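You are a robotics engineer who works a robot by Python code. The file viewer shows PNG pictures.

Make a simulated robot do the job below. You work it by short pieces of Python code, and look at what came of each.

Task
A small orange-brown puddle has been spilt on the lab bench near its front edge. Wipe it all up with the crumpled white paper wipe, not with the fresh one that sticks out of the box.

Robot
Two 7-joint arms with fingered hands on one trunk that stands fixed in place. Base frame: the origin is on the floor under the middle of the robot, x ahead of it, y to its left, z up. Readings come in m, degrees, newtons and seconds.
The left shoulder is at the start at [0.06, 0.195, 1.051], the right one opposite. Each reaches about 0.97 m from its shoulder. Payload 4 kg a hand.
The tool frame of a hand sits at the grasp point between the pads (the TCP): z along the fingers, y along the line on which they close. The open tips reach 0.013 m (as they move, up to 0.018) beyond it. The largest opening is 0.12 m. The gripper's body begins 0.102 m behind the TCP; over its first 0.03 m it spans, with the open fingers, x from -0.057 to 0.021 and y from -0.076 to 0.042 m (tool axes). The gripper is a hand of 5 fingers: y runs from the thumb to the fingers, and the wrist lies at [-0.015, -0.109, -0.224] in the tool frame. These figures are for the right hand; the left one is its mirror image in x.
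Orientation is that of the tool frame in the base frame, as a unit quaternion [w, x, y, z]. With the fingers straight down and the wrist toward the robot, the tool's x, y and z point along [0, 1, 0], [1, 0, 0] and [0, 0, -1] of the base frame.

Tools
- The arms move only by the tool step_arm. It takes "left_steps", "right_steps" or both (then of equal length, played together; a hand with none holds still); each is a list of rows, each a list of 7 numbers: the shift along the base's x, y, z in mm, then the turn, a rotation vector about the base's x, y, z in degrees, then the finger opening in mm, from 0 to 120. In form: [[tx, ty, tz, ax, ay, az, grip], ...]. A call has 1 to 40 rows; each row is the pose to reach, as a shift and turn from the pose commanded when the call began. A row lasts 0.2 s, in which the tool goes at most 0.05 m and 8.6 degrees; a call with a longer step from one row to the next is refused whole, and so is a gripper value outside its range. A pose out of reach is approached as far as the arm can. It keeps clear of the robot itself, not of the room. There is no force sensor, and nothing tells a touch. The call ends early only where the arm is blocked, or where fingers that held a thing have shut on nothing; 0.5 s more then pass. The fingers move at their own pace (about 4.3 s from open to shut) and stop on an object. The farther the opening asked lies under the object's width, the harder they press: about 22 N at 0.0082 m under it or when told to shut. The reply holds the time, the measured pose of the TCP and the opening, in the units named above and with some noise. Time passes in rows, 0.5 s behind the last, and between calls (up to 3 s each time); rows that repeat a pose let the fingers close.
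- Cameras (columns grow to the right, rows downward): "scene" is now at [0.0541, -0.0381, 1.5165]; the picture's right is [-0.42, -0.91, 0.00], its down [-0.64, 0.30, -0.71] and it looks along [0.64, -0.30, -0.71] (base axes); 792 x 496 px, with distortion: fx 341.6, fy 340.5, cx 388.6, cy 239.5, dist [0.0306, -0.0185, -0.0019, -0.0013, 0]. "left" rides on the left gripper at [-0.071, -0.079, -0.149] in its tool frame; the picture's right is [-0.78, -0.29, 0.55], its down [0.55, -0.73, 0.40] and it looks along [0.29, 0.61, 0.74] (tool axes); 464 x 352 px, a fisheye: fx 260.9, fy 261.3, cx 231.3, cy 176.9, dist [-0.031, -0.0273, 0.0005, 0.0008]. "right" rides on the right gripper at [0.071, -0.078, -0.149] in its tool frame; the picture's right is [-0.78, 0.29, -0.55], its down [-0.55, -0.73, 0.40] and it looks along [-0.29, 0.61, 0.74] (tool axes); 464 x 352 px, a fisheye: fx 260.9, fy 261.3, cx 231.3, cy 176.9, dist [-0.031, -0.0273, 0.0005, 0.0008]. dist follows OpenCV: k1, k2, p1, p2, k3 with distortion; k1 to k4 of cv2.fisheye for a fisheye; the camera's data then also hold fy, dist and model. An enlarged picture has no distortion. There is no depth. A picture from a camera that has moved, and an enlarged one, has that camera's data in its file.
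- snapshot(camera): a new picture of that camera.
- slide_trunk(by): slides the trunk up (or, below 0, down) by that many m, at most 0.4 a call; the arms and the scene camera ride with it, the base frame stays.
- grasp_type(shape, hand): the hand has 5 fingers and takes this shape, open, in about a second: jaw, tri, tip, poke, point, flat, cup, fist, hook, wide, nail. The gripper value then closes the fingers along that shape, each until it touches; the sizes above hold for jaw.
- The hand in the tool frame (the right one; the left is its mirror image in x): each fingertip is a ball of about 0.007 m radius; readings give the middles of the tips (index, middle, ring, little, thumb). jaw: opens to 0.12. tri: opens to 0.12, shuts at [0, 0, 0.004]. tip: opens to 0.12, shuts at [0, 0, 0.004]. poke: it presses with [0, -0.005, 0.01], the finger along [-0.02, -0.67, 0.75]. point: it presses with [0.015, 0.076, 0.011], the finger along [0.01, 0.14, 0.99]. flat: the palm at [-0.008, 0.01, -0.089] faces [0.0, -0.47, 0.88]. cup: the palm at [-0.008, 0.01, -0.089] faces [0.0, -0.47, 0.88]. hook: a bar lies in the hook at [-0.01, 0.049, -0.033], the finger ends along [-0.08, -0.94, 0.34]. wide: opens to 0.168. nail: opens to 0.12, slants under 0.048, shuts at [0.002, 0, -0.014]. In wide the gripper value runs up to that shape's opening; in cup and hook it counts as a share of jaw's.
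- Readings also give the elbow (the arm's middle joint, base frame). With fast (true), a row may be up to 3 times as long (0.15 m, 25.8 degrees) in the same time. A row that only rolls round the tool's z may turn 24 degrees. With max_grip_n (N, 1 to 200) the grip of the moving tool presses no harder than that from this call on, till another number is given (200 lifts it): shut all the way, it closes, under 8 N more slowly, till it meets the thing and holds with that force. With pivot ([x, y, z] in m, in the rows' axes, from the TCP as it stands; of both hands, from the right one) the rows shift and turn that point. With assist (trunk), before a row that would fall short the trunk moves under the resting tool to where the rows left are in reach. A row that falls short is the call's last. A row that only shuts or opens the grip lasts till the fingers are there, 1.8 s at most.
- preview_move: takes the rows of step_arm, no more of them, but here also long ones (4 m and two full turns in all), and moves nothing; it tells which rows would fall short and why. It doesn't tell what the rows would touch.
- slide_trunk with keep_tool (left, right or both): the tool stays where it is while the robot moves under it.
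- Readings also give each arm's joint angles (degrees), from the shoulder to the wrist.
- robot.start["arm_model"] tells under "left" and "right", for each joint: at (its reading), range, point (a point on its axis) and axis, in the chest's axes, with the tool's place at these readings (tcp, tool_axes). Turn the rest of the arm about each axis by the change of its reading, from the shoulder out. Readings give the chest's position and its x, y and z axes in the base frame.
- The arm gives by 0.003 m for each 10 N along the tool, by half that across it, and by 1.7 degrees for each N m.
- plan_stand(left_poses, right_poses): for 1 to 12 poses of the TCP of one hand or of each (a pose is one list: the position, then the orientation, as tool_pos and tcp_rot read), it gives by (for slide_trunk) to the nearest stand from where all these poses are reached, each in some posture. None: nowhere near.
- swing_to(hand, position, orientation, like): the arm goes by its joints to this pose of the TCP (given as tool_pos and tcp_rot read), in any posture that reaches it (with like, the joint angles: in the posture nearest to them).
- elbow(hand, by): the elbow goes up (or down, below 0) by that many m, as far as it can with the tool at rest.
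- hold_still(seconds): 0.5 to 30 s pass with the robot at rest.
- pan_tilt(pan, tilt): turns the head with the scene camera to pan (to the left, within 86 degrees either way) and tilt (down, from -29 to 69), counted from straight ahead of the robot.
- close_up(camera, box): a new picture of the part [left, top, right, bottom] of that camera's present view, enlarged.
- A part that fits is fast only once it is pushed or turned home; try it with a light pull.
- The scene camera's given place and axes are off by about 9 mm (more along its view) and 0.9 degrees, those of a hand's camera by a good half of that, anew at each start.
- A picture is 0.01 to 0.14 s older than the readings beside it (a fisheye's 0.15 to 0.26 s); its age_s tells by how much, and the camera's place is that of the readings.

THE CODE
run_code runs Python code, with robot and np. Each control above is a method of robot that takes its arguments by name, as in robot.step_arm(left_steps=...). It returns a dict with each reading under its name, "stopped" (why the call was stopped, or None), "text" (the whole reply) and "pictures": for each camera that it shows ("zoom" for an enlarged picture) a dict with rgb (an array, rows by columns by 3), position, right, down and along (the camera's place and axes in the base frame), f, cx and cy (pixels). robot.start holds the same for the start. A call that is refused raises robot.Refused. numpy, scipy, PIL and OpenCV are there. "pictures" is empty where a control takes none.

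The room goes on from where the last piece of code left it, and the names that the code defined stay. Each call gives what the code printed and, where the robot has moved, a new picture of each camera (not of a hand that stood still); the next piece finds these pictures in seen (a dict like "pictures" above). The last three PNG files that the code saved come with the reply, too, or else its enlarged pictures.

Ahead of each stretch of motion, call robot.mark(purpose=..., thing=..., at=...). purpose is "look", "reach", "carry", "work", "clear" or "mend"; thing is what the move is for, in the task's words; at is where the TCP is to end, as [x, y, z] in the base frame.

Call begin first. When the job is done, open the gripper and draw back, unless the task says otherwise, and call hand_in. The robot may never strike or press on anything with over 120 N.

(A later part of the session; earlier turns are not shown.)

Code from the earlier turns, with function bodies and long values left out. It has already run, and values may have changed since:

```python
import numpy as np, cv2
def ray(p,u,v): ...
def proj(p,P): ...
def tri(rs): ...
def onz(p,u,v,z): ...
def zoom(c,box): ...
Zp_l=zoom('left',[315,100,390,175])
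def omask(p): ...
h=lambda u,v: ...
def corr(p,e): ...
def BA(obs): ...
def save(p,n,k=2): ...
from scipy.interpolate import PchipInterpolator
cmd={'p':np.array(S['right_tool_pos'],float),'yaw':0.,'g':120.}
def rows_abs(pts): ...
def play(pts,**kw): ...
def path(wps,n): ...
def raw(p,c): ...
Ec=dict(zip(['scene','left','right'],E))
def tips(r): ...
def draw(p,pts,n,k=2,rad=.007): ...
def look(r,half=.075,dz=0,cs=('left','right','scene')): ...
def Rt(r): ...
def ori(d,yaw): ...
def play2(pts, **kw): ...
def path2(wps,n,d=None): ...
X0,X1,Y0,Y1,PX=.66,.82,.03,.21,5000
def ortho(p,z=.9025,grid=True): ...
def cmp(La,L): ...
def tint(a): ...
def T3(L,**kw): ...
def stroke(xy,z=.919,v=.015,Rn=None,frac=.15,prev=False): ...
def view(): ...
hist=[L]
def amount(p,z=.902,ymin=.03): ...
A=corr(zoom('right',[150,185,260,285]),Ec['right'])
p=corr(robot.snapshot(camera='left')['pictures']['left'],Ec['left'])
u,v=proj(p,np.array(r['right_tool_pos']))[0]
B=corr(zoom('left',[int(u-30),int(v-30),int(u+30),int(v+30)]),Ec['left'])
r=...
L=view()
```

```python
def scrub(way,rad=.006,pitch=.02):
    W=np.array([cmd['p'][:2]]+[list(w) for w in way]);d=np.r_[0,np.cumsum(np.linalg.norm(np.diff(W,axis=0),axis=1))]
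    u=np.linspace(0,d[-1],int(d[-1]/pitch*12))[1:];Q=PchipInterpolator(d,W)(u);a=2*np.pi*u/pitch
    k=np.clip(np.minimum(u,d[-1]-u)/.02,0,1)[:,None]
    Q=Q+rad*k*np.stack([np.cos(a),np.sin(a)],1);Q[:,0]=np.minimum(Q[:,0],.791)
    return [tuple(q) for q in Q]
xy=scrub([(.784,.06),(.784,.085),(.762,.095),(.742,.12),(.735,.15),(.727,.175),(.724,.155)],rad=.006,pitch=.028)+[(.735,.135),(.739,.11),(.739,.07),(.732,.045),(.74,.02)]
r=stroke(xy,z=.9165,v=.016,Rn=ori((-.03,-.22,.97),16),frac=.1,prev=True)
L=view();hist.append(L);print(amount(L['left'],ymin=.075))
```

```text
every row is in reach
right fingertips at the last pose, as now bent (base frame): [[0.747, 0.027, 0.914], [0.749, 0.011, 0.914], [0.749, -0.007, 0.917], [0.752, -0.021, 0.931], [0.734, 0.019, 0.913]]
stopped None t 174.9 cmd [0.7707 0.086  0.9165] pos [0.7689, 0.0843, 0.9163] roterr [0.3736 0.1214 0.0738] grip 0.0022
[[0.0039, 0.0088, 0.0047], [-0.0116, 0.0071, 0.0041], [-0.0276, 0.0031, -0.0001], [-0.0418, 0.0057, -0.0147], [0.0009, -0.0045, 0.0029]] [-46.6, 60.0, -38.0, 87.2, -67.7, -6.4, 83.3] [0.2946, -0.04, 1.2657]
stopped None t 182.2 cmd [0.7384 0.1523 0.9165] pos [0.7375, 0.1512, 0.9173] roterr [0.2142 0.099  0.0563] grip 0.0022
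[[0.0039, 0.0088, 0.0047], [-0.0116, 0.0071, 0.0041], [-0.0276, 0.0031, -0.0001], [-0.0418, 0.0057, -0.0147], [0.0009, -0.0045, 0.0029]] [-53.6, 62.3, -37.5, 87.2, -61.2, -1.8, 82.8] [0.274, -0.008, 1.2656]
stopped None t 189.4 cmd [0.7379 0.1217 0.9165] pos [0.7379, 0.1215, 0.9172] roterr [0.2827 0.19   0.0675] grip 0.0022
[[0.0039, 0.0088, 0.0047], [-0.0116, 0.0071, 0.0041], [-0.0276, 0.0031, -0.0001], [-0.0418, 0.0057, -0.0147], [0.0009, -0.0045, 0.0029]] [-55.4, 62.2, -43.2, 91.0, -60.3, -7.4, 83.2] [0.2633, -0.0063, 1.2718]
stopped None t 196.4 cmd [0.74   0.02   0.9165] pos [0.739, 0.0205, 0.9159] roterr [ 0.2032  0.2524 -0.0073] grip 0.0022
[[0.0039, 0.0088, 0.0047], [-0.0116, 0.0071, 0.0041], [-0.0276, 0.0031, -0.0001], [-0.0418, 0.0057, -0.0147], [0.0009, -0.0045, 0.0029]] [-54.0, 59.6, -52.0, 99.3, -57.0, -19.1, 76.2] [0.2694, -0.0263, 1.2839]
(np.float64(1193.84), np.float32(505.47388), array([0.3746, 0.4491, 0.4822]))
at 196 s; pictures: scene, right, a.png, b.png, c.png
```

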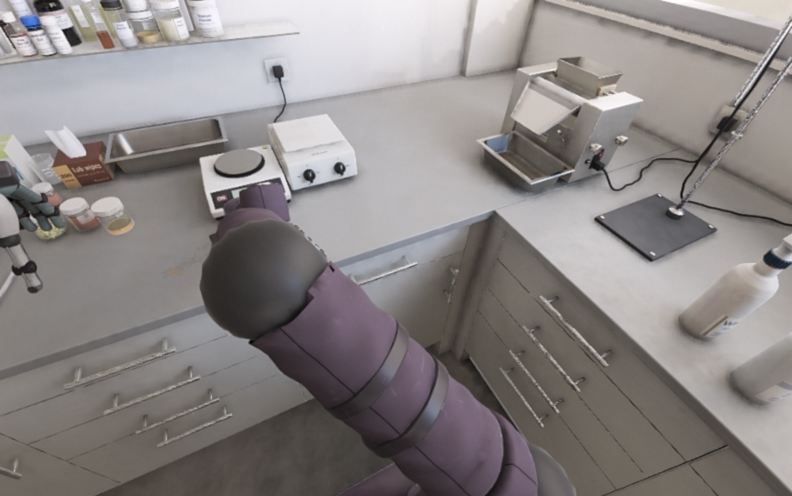

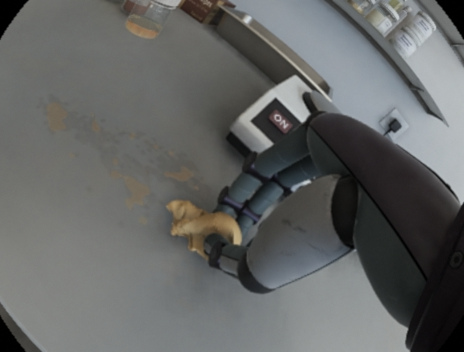

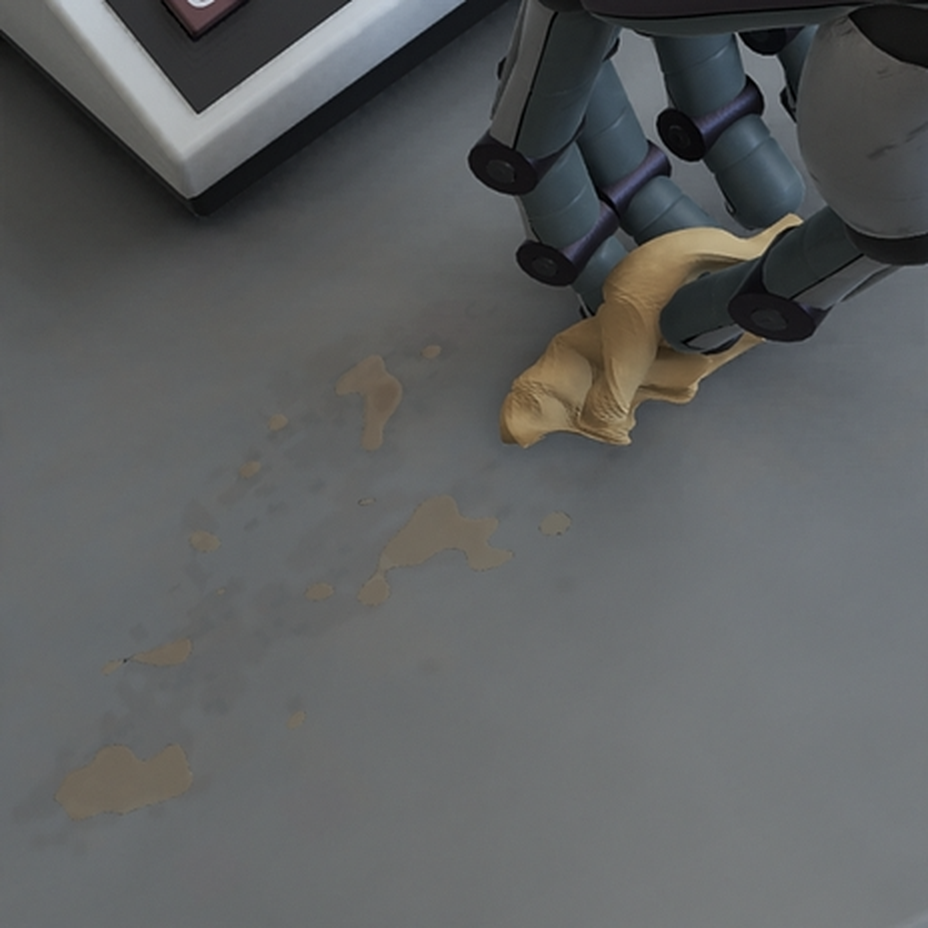

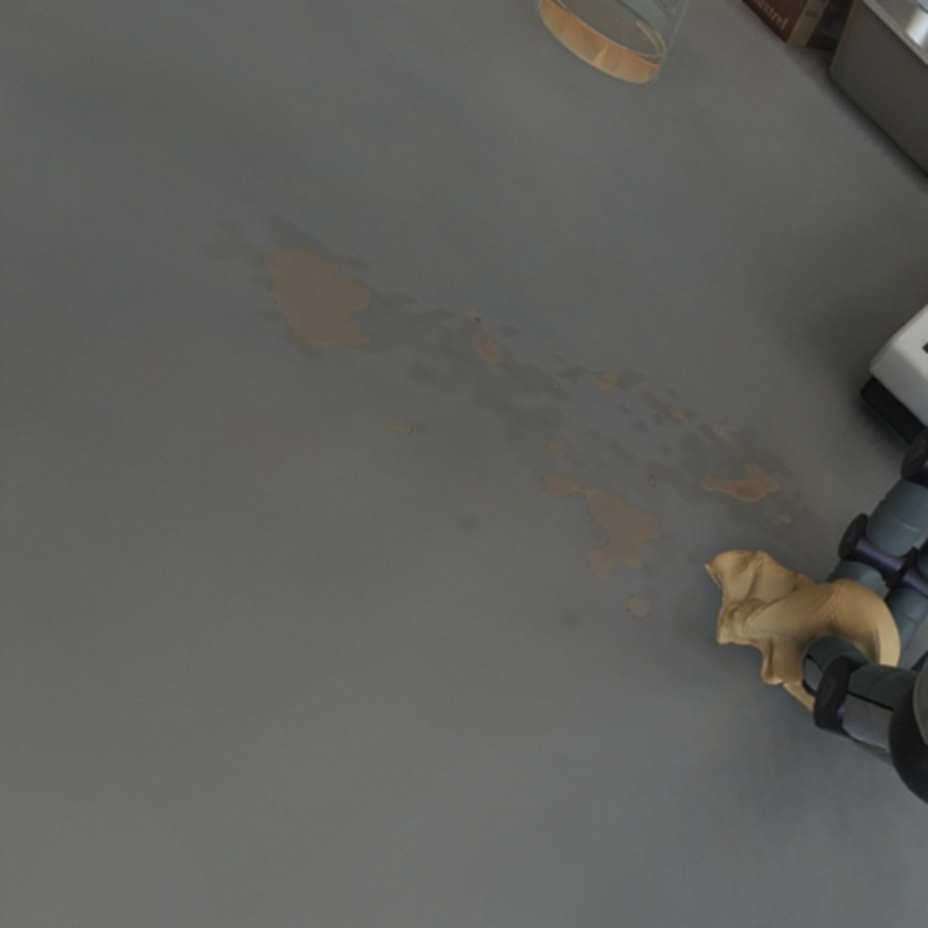

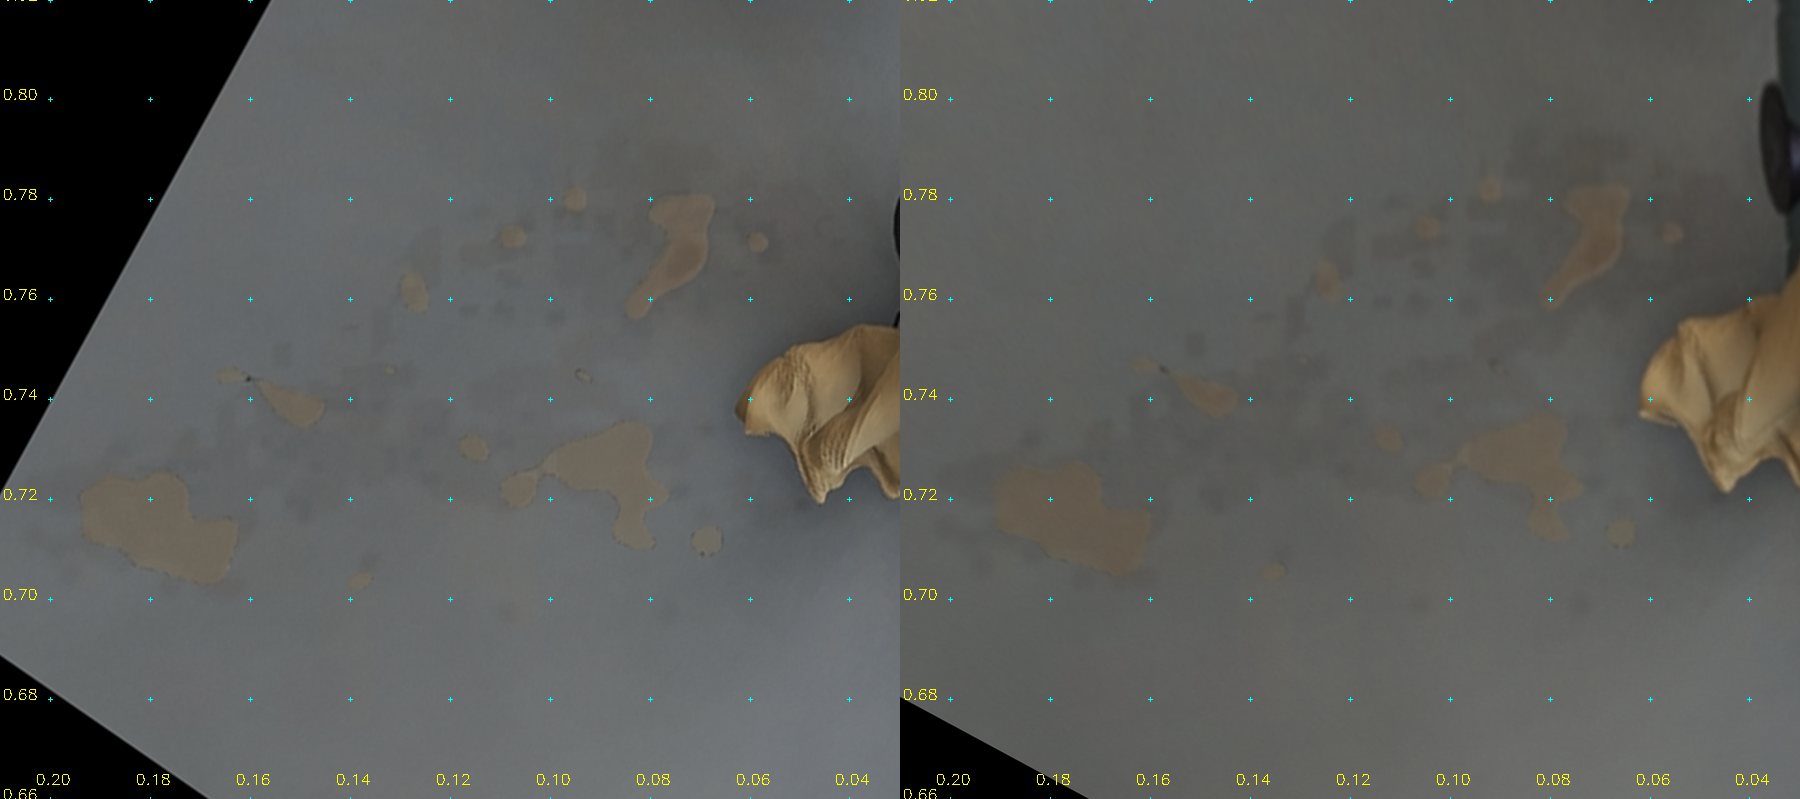

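```python
def circ(c,rx,ry,turns,a0,sgn=1):
    a=np.radians(a0)+sgn*np.linspace(0,2*np.pi*turns,int(12*turns)+1)
    return [(c[0]+rx*np.cos(t),c[1]+ry*np.sin(t)) for t in a]
xy=[(.727,.045)]+circ((.731,.08),.008,.010,2,180,-1)+[(.716,.125)]+circ((.723,.172),.008,.011,2.5,180,-1)+[(.748,.145),(.768,.115)]+circ((.779,.068),.008,.010,1.25,0,-1)+[(.762,.04),(.75,.015)]
r=stroke(xy,z=.9165,v=.018,Rn=ori((.03,-.22,.97),16),frac=.08,prev=True)
Y1=.22;Y0=.02
def view():
    L=look([.735,.115,.905],half=.1,cs=('left','right'))
    save(np.hstack([ortho(L['left'],.902),ortho(L['right'],.901)]),'c',1);return L
L=view();hist.append(L);print(amount(L['left'],ymin=.065))
```

```text
every row is in reach
right fingertips at the last pose, as now bent (base frame): [[0.757, 0.022, 0.914], [0.759, 0.006, 0.915], [0.759, -0.012, 0.918], [0.762, -0.025, 0.934], [0.744, 0.014, 0.913]]
stopped None t 204.3 cmd [0.7281 0.0892 0.9165] pos [0.726, 0.0897, 0.9169] roterr [ 0.0222  0.1496 -0.1269] grip 0.0022
[[0.0039, 0.0088, 0.0047], [-0.0116, 0.0071, 0.0041], [-0.0276, 0.0031, -0.0001], [-0.0418, 0.0057, -0.0147], [0.0009, -0.0045, 0.0029]] [-59.7, 62.8, -49.2, 96.1, -54.6, -9.6, 77.9] [0.2464, 0.0073, 1.2738]
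stopped None t 212.3 cmd [0.715  0.1671 0.9165] pos [0.7136, 0.1657, 0.9162] roterr [ 0.0222  0.1496 -0.1269] grip 0.0022
[[0.0039, 0.0088, 0.0047], [-0.0116, 0.0071, 0.0041], [-0.0276, 0.0031, -0.0001], [-0.0418, 0.0057, -0.0147], [0.0009, -0.0045, 0.0029]] [-60.4, 64.2, -41.3, 89.5, -54.9, 0.6, 80.0] [0.244, 0.021, 1.2647]
stopped None t 220.2 cmd [0.7174 0.1799 0.9165] pos [0.716, 0.1795, 0.9168] roterr [ 0.0222  0.1496 -0.1269] grip 0.0022
[[0.0039, 0.0088, 0.0047], [-0.0116, 0.0071, 0.0041], [-0.0276, 0.0031, -0.0001], [-0.0418, 0.0057, -0.0147], [0.0009, -0.0045, 0.0029]] [-58.8, 64.2, -38.3, 87.2, -58.1, 3.2, 82.0] [0.2536, 0.012, 1.2629]
stopped None t 227.9 cmd [0.7862 0.0757 0.9165] pos [0.7853, 0.0734, 0.9169] roterr [ 0.0222  0.1496 -0.1269] grip 0.0022
[[0.0039, 0.0088, 0.0047], [-0.0116, 0.0071, 0.0041], [-0.0276, 0.0031, -0.0001], [-0.0418, 0.0057, -0.0147], [0.0009, -0.0045, 0.0029]] [-41.6, 59.0, -30.1, 83.0, -62.6, 2.0, 71.2] [0.3124, -0.0612, 1.2601]
stopped None t 235.7 cmd [0.75   0.015  0.9165] pos [0.7491, 0.0141, 0.9153] roterr [ 0.0446 -0.0098 -0.127 ] grip 0.0022
[[0.0039, 0.0088, 0.0047], [-0.0116, 0.0071, 0.0041], [-0.0276, 0.0031, -0.0001], [-0.0418, 0.0057, -0.0147], [0.0009, -0.0045, 0.0029]] [-51.7, 58.4, -47.5, 96.9, -53.2, -12.5, 68.3] [0.2753, -0.0353, 1.2842]
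(np.float64(1305.88), np.float32(508.9212), array([0.3475, 0.3991, 0.4414]))
at 236 s; pictures: scene, right, a.png, b.png, c.png
```

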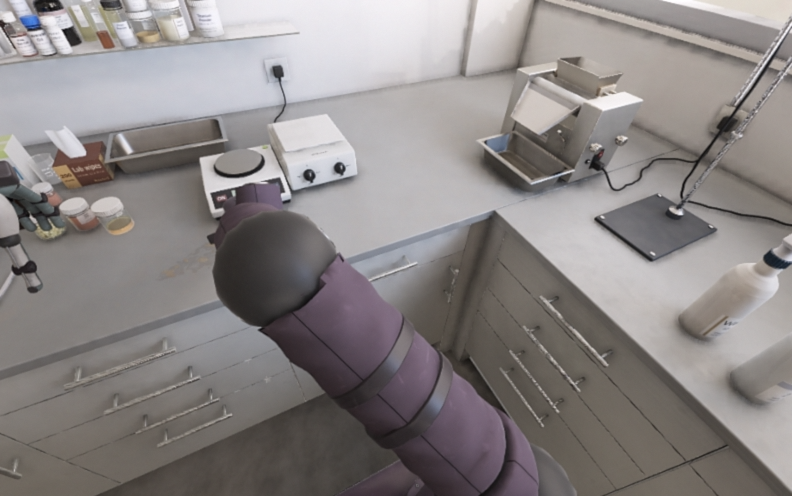

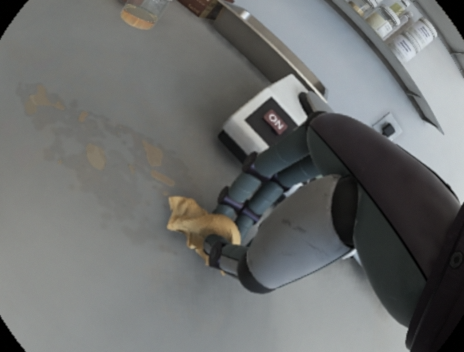

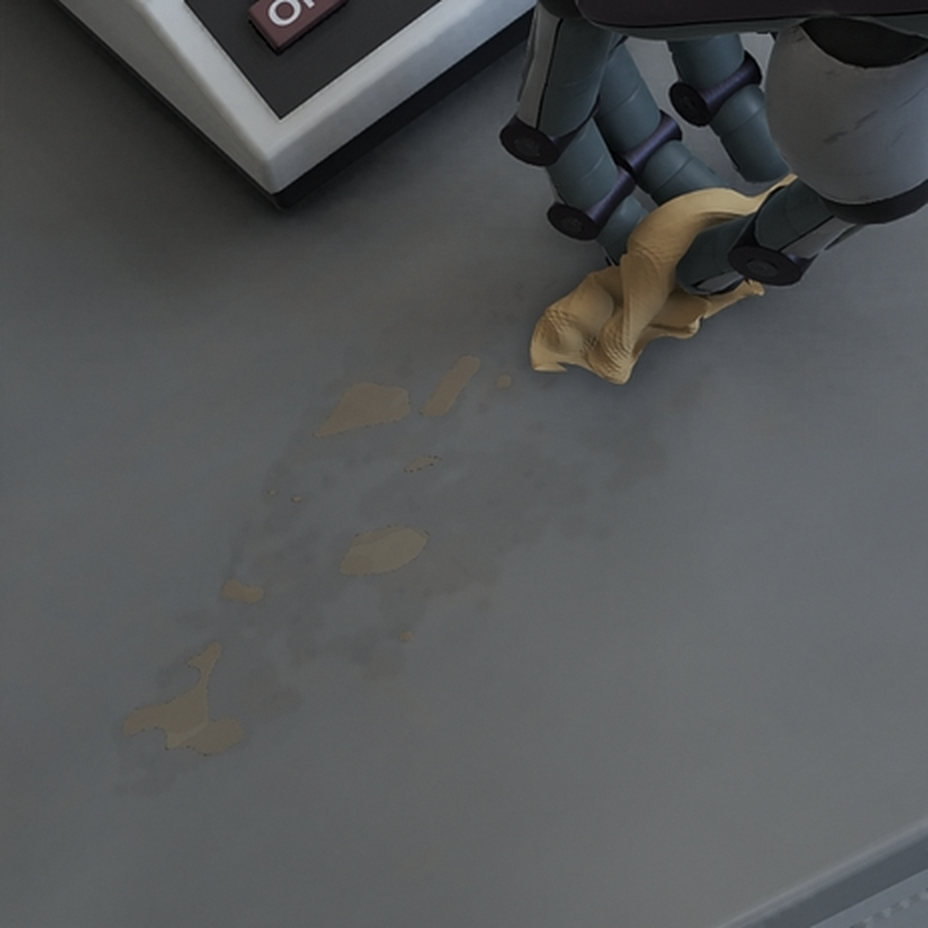

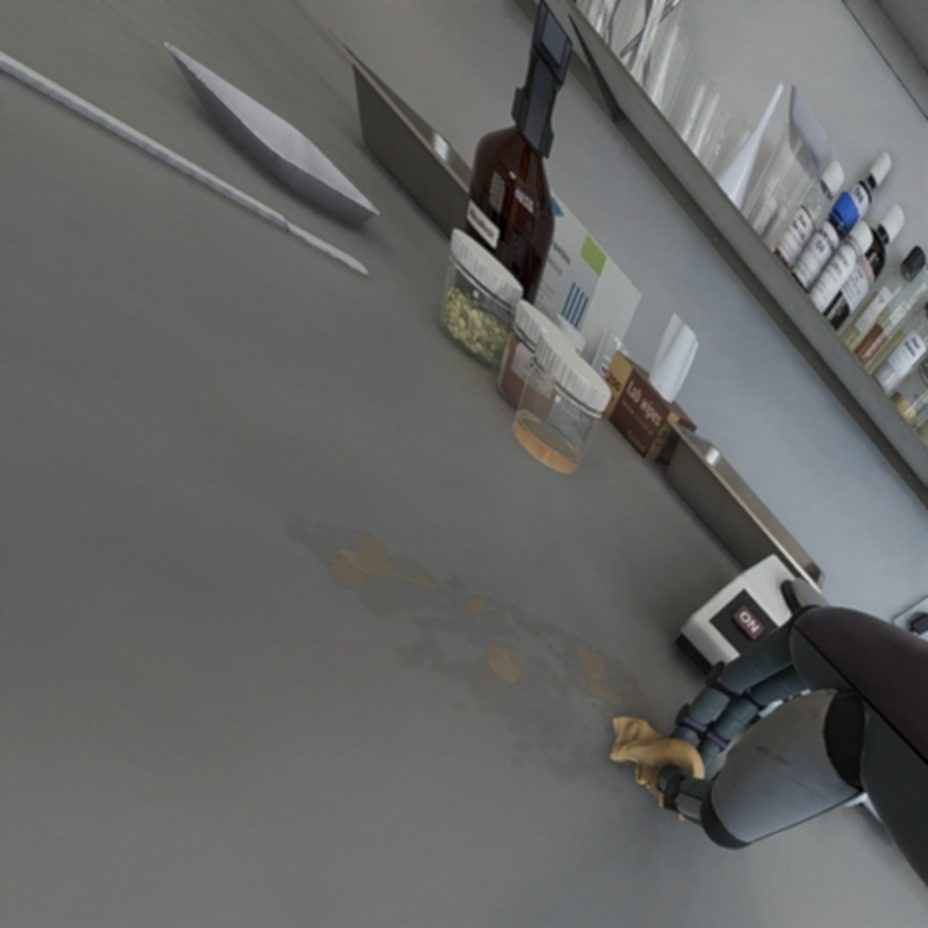

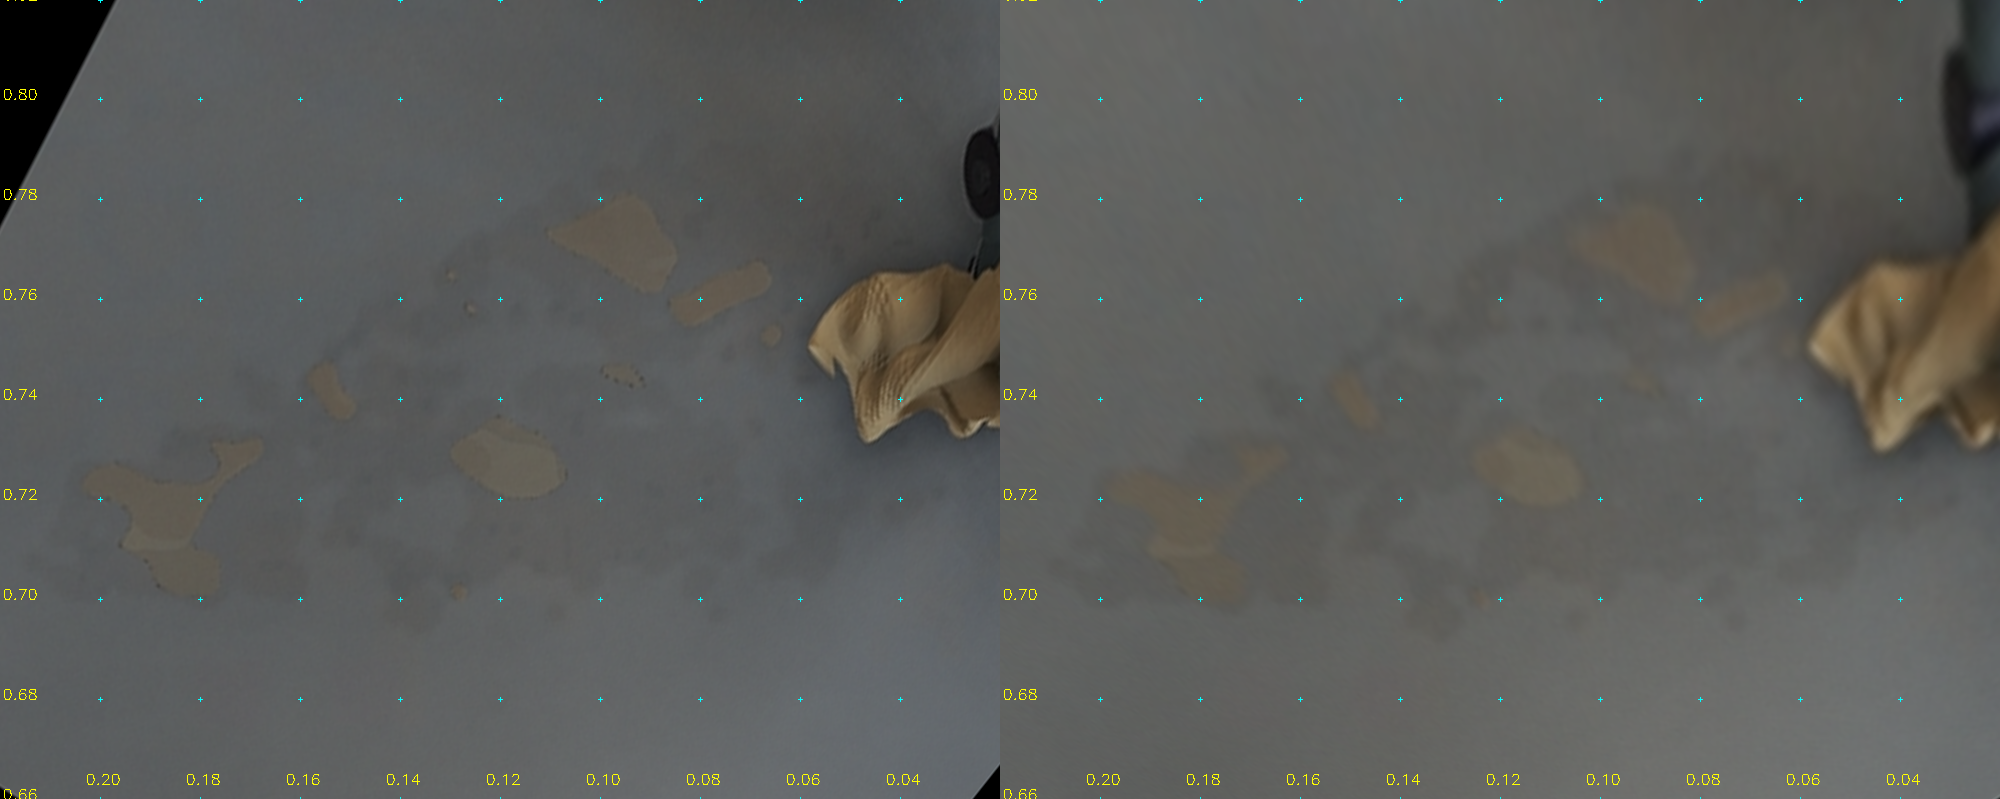

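```python
def dab(x,y,z=.917,hold=8,lift=.012,Rn=None):
    p0=cmd['p'].copy();p1=np.array([x,y,z]);dist=np.linalg.norm((p1-p0)[:2]);n=int(np.clip(7+dist/.022,7,20))
    rv=np.zeros(3) if Rn is None else (Rn*cmd['R'].inv()).as_rotvec(degrees=True)
    pts=[]
    for i in range(1,n+1):
        s=i/n;k=np.clip((s-.1)/.75,0,1);k=k*k*(3-2*k)
        p=p0+(p1-p0)*k;p[2]+=lift*min(1,np.sin(np.pi*s)*1.3)
        pts.append([*p,*(rv*k),0])
    robot.mark(purpose='work',thing='blot the rest of the puddle with the crumpled paper wipe',at=[x,y,z])
    r=play2(pts)
    if hold: r=robot.hold_still(seconds=hold)
    return r
r=dab(.722,.177,hold=10)
r=dab(.735,.108,hold=0)
L=view();hist.append(L)
save(np.hstack([ortho(hist[-2]['right'],.901),ortho(L['right'],.901)]),'b',1)
```

```text
stopped None t 238.9 cmd [0.722 0.177 0.917] pos [0.7213, 0.1769, 0.918] roterr [ 0.0132  0.1406 -0.036 ] grip 0.0022
[[0.0039, 0.0088, 0.0047], [-0.0116, 0.0071, 0.0041], [-0.0276, 0.0031, -0.0001], [-0.0418, 0.0057, -0.0147], [0.0009, -0.0045, 0.0029]] [-58.1, 64.5, -37.4, 85.4, -50.3, 4.4, 73.8] [0.2523, 0.0138, 1.26]
stopped None t 251.3 cmd [0.735 0.108 0.917] pos [0.7354, 0.1062, 0.918] roterr [ 0.0132  0.1406 -0.036 ] grip 0.0022
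[[0.0039, 0.0088, 0.0047], [-0.0116, 0.0071, 0.0041], [-0.0276, 0.0031, -0.0001], [-0.0418, 0.0057, -0.0147], [0.0009, -0.0045, 0.0029]] [-56.6, 61.8, -43.2, 91.8, -53.5, -4.1, 74.4] [0.259, -0.0041, 1.2731]
at 251 s; pictures: scene, right, a.png, c.png, b.png
```

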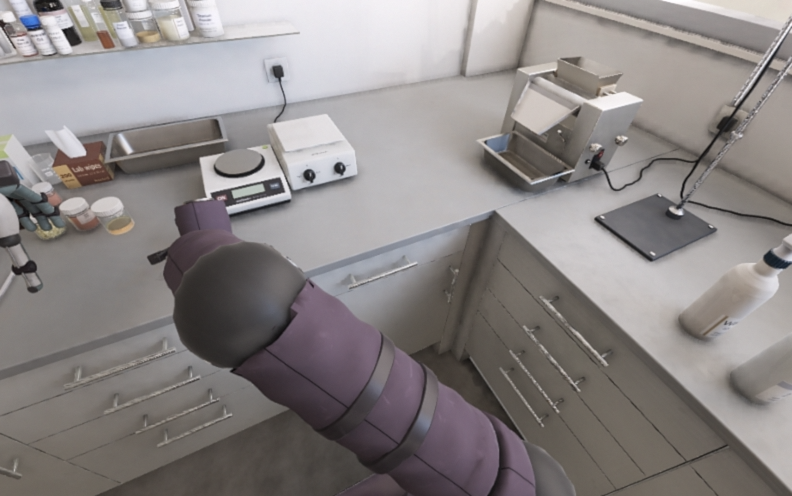

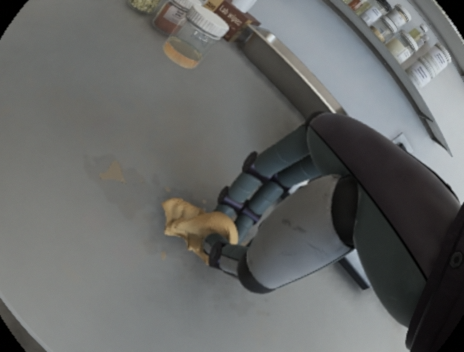

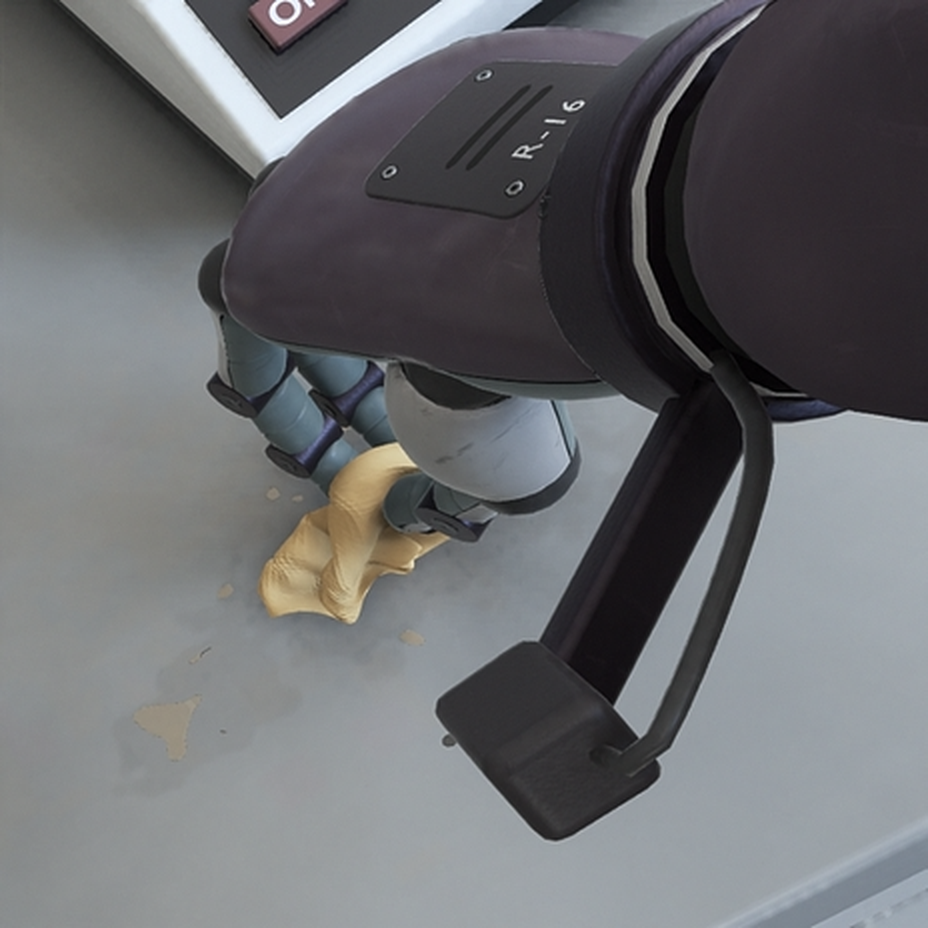

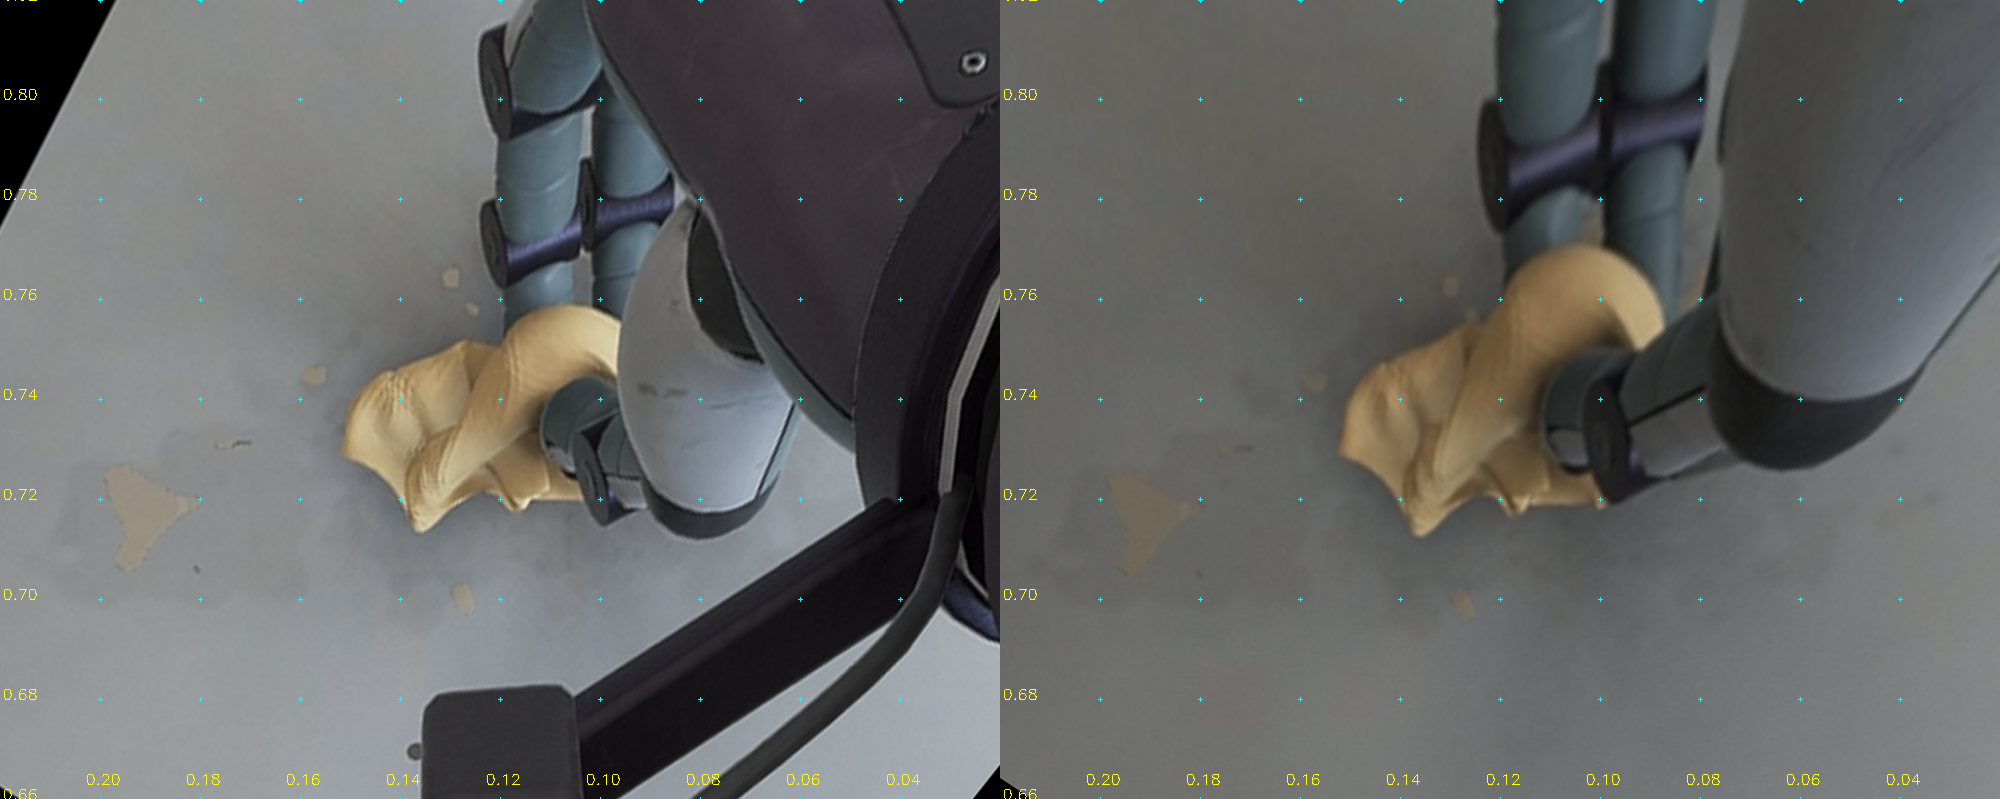

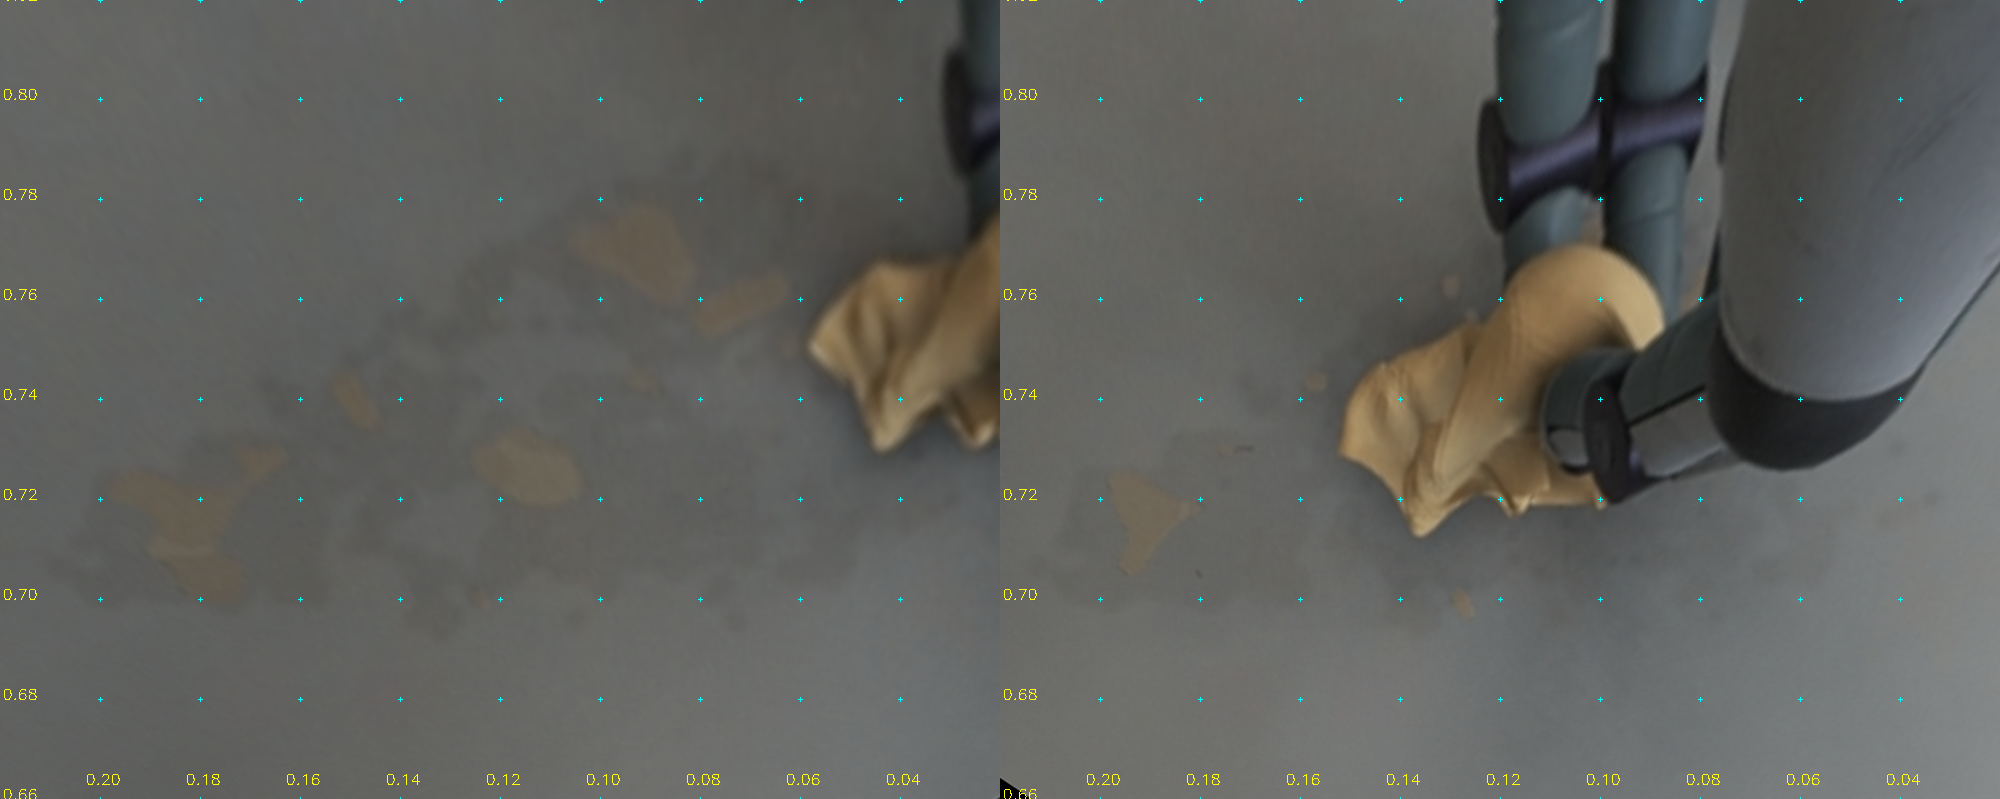

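```python
def creep(dx,dy,t):
    n=int(t/.2);p0=cmd['p'].copy()
    return play2([[p0[0]+dx*i/n,p0[1]+dy*i/n,p0[2],0,0,0,0] for i in range(1,n+1)])
robot.mark(purpose='work',thing='blot the rest of the puddle with the crumpled paper wipe',at=[.735,.126,.917])
r=creep(0,.018,8)
r=dab(.724,.188,hold=0);r=creep(0,.01,8)
r=dab(.777,.102,hold=0);r=creep(0,-.014,8)
r=dab(.768,.078,hold=0)
L=view();hist.append(L)
```

```text
stopped None t 259.7 cmd [0.735 0.126 0.917] pos [0.7336, 0.1245, 0.9175] roterr [ 0.0132  0.1406 -0.036 ] grip 0.0022
[[0.0039, 0.0088, 0.0047], [-0.0116, 0.0071, 0.0041], [-0.0276, 0.0031, -0.0001], [-0.0418, 0.0057, -0.0147], [0.0009, -0.0045, 0.0029]] [-56.4, 62.4, -41.3, 89.9, -53.4, -1.8, 74.6] [0.2603, 0.0013, 1.2658]
stopped None t 261.9 cmd [0.724 0.188 0.917] pos [0.7241, 0.1863, 0.9172] roterr [ 0.0132  0.1406 -0.036 ] grip 0.0022
[[0.0039, 0.0088, 0.0047], [-0.0116, 0.0071, 0.0041], [-0.0276, 0.0031, -0.0001], [-0.0418, 0.0057, -0.0147], [0.0009, -0.0045, 0.0029]] [-56.7, 64.7, -34.9, 83.4, -53.2, 6.4, 75.7] [0.2603, 0.014, 1.259]
stopped None t 270.2 cmd [0.724 0.198 0.917] pos [0.7233, 0.1978, 0.9175] roterr [ 0.0132  0.1406 -0.036 ] grip 0.0022
[[0.0039, 0.0088, 0.0047], [-0.0116, 0.0071, 0.0041], [-0.0276, 0.0031, -0.0001], [-0.0418, 0.0057, -0.0147], [0.0009, -0.0045, 0.0029]] [-56.5, 65.2, -33.8, 82.0, -53.0, 7.8, 75.5] [0.2624, 0.0173, 1.2553]
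stopped None t 272.7 cmd [0.777 0.102 0.917] pos [0.7762, 0.1008, 0.9175] roterr [ 0.0132  0.1406 -0.036 ] grip 0.0022
[[0.0039, 0.0088, 0.0047], [-0.0116, 0.0071, 0.0041], [-0.0276, 0.0031, -0.0001], [-0.0418, 0.0057, -0.0147], [0.0009, -0.0045, 0.0029]] [-44.6, 60.5, -30.5, 82.1, -57.9, 3.6, 69.3] [0.3012, -0.0445, 1.2596]
stopped None t 281.0 cmd [0.777 0.088 0.917] pos [0.7768, 0.0881, 0.9176] roterr [ 0.0132  0.1406 -0.036 ] grip 0.0022
[[0.0039, 0.0088, 0.0047], [-0.0116, 0.0071, 0.0041], [-0.0276, 0.0031, -0.0001], [-0.0418, 0.0057, -0.0147], [0.0009, -0.0045, 0.0029]] [-44.7, 60.1, -31.9, 83.4, -57.3, 2.1, 68.7] [0.3007, -0.0462, 1.2651]
stopped None t 282.9 cmd [0.768 0.078 0.917] pos [0.7687, 0.0758, 0.9182] roterr [ 0.0132  0.1406 -0.036 ] grip 0.0022
[[0.0039, 0.0088, 0.0047], [-0.0116, 0.0071, 0.0041], [-0.0276, 0.0031, -0.0001], [-0.0418, 0.0057, -0.0147], [0.0009, -0.0045, 0.0029]] [-47.2, 59.4, -35.8, 86.8, -55.1, -0.9, 68.2] [0.2917, -0.0424, 1.271]
at 283 s; pictures: scene, right, a.png, b.png, c.png
```

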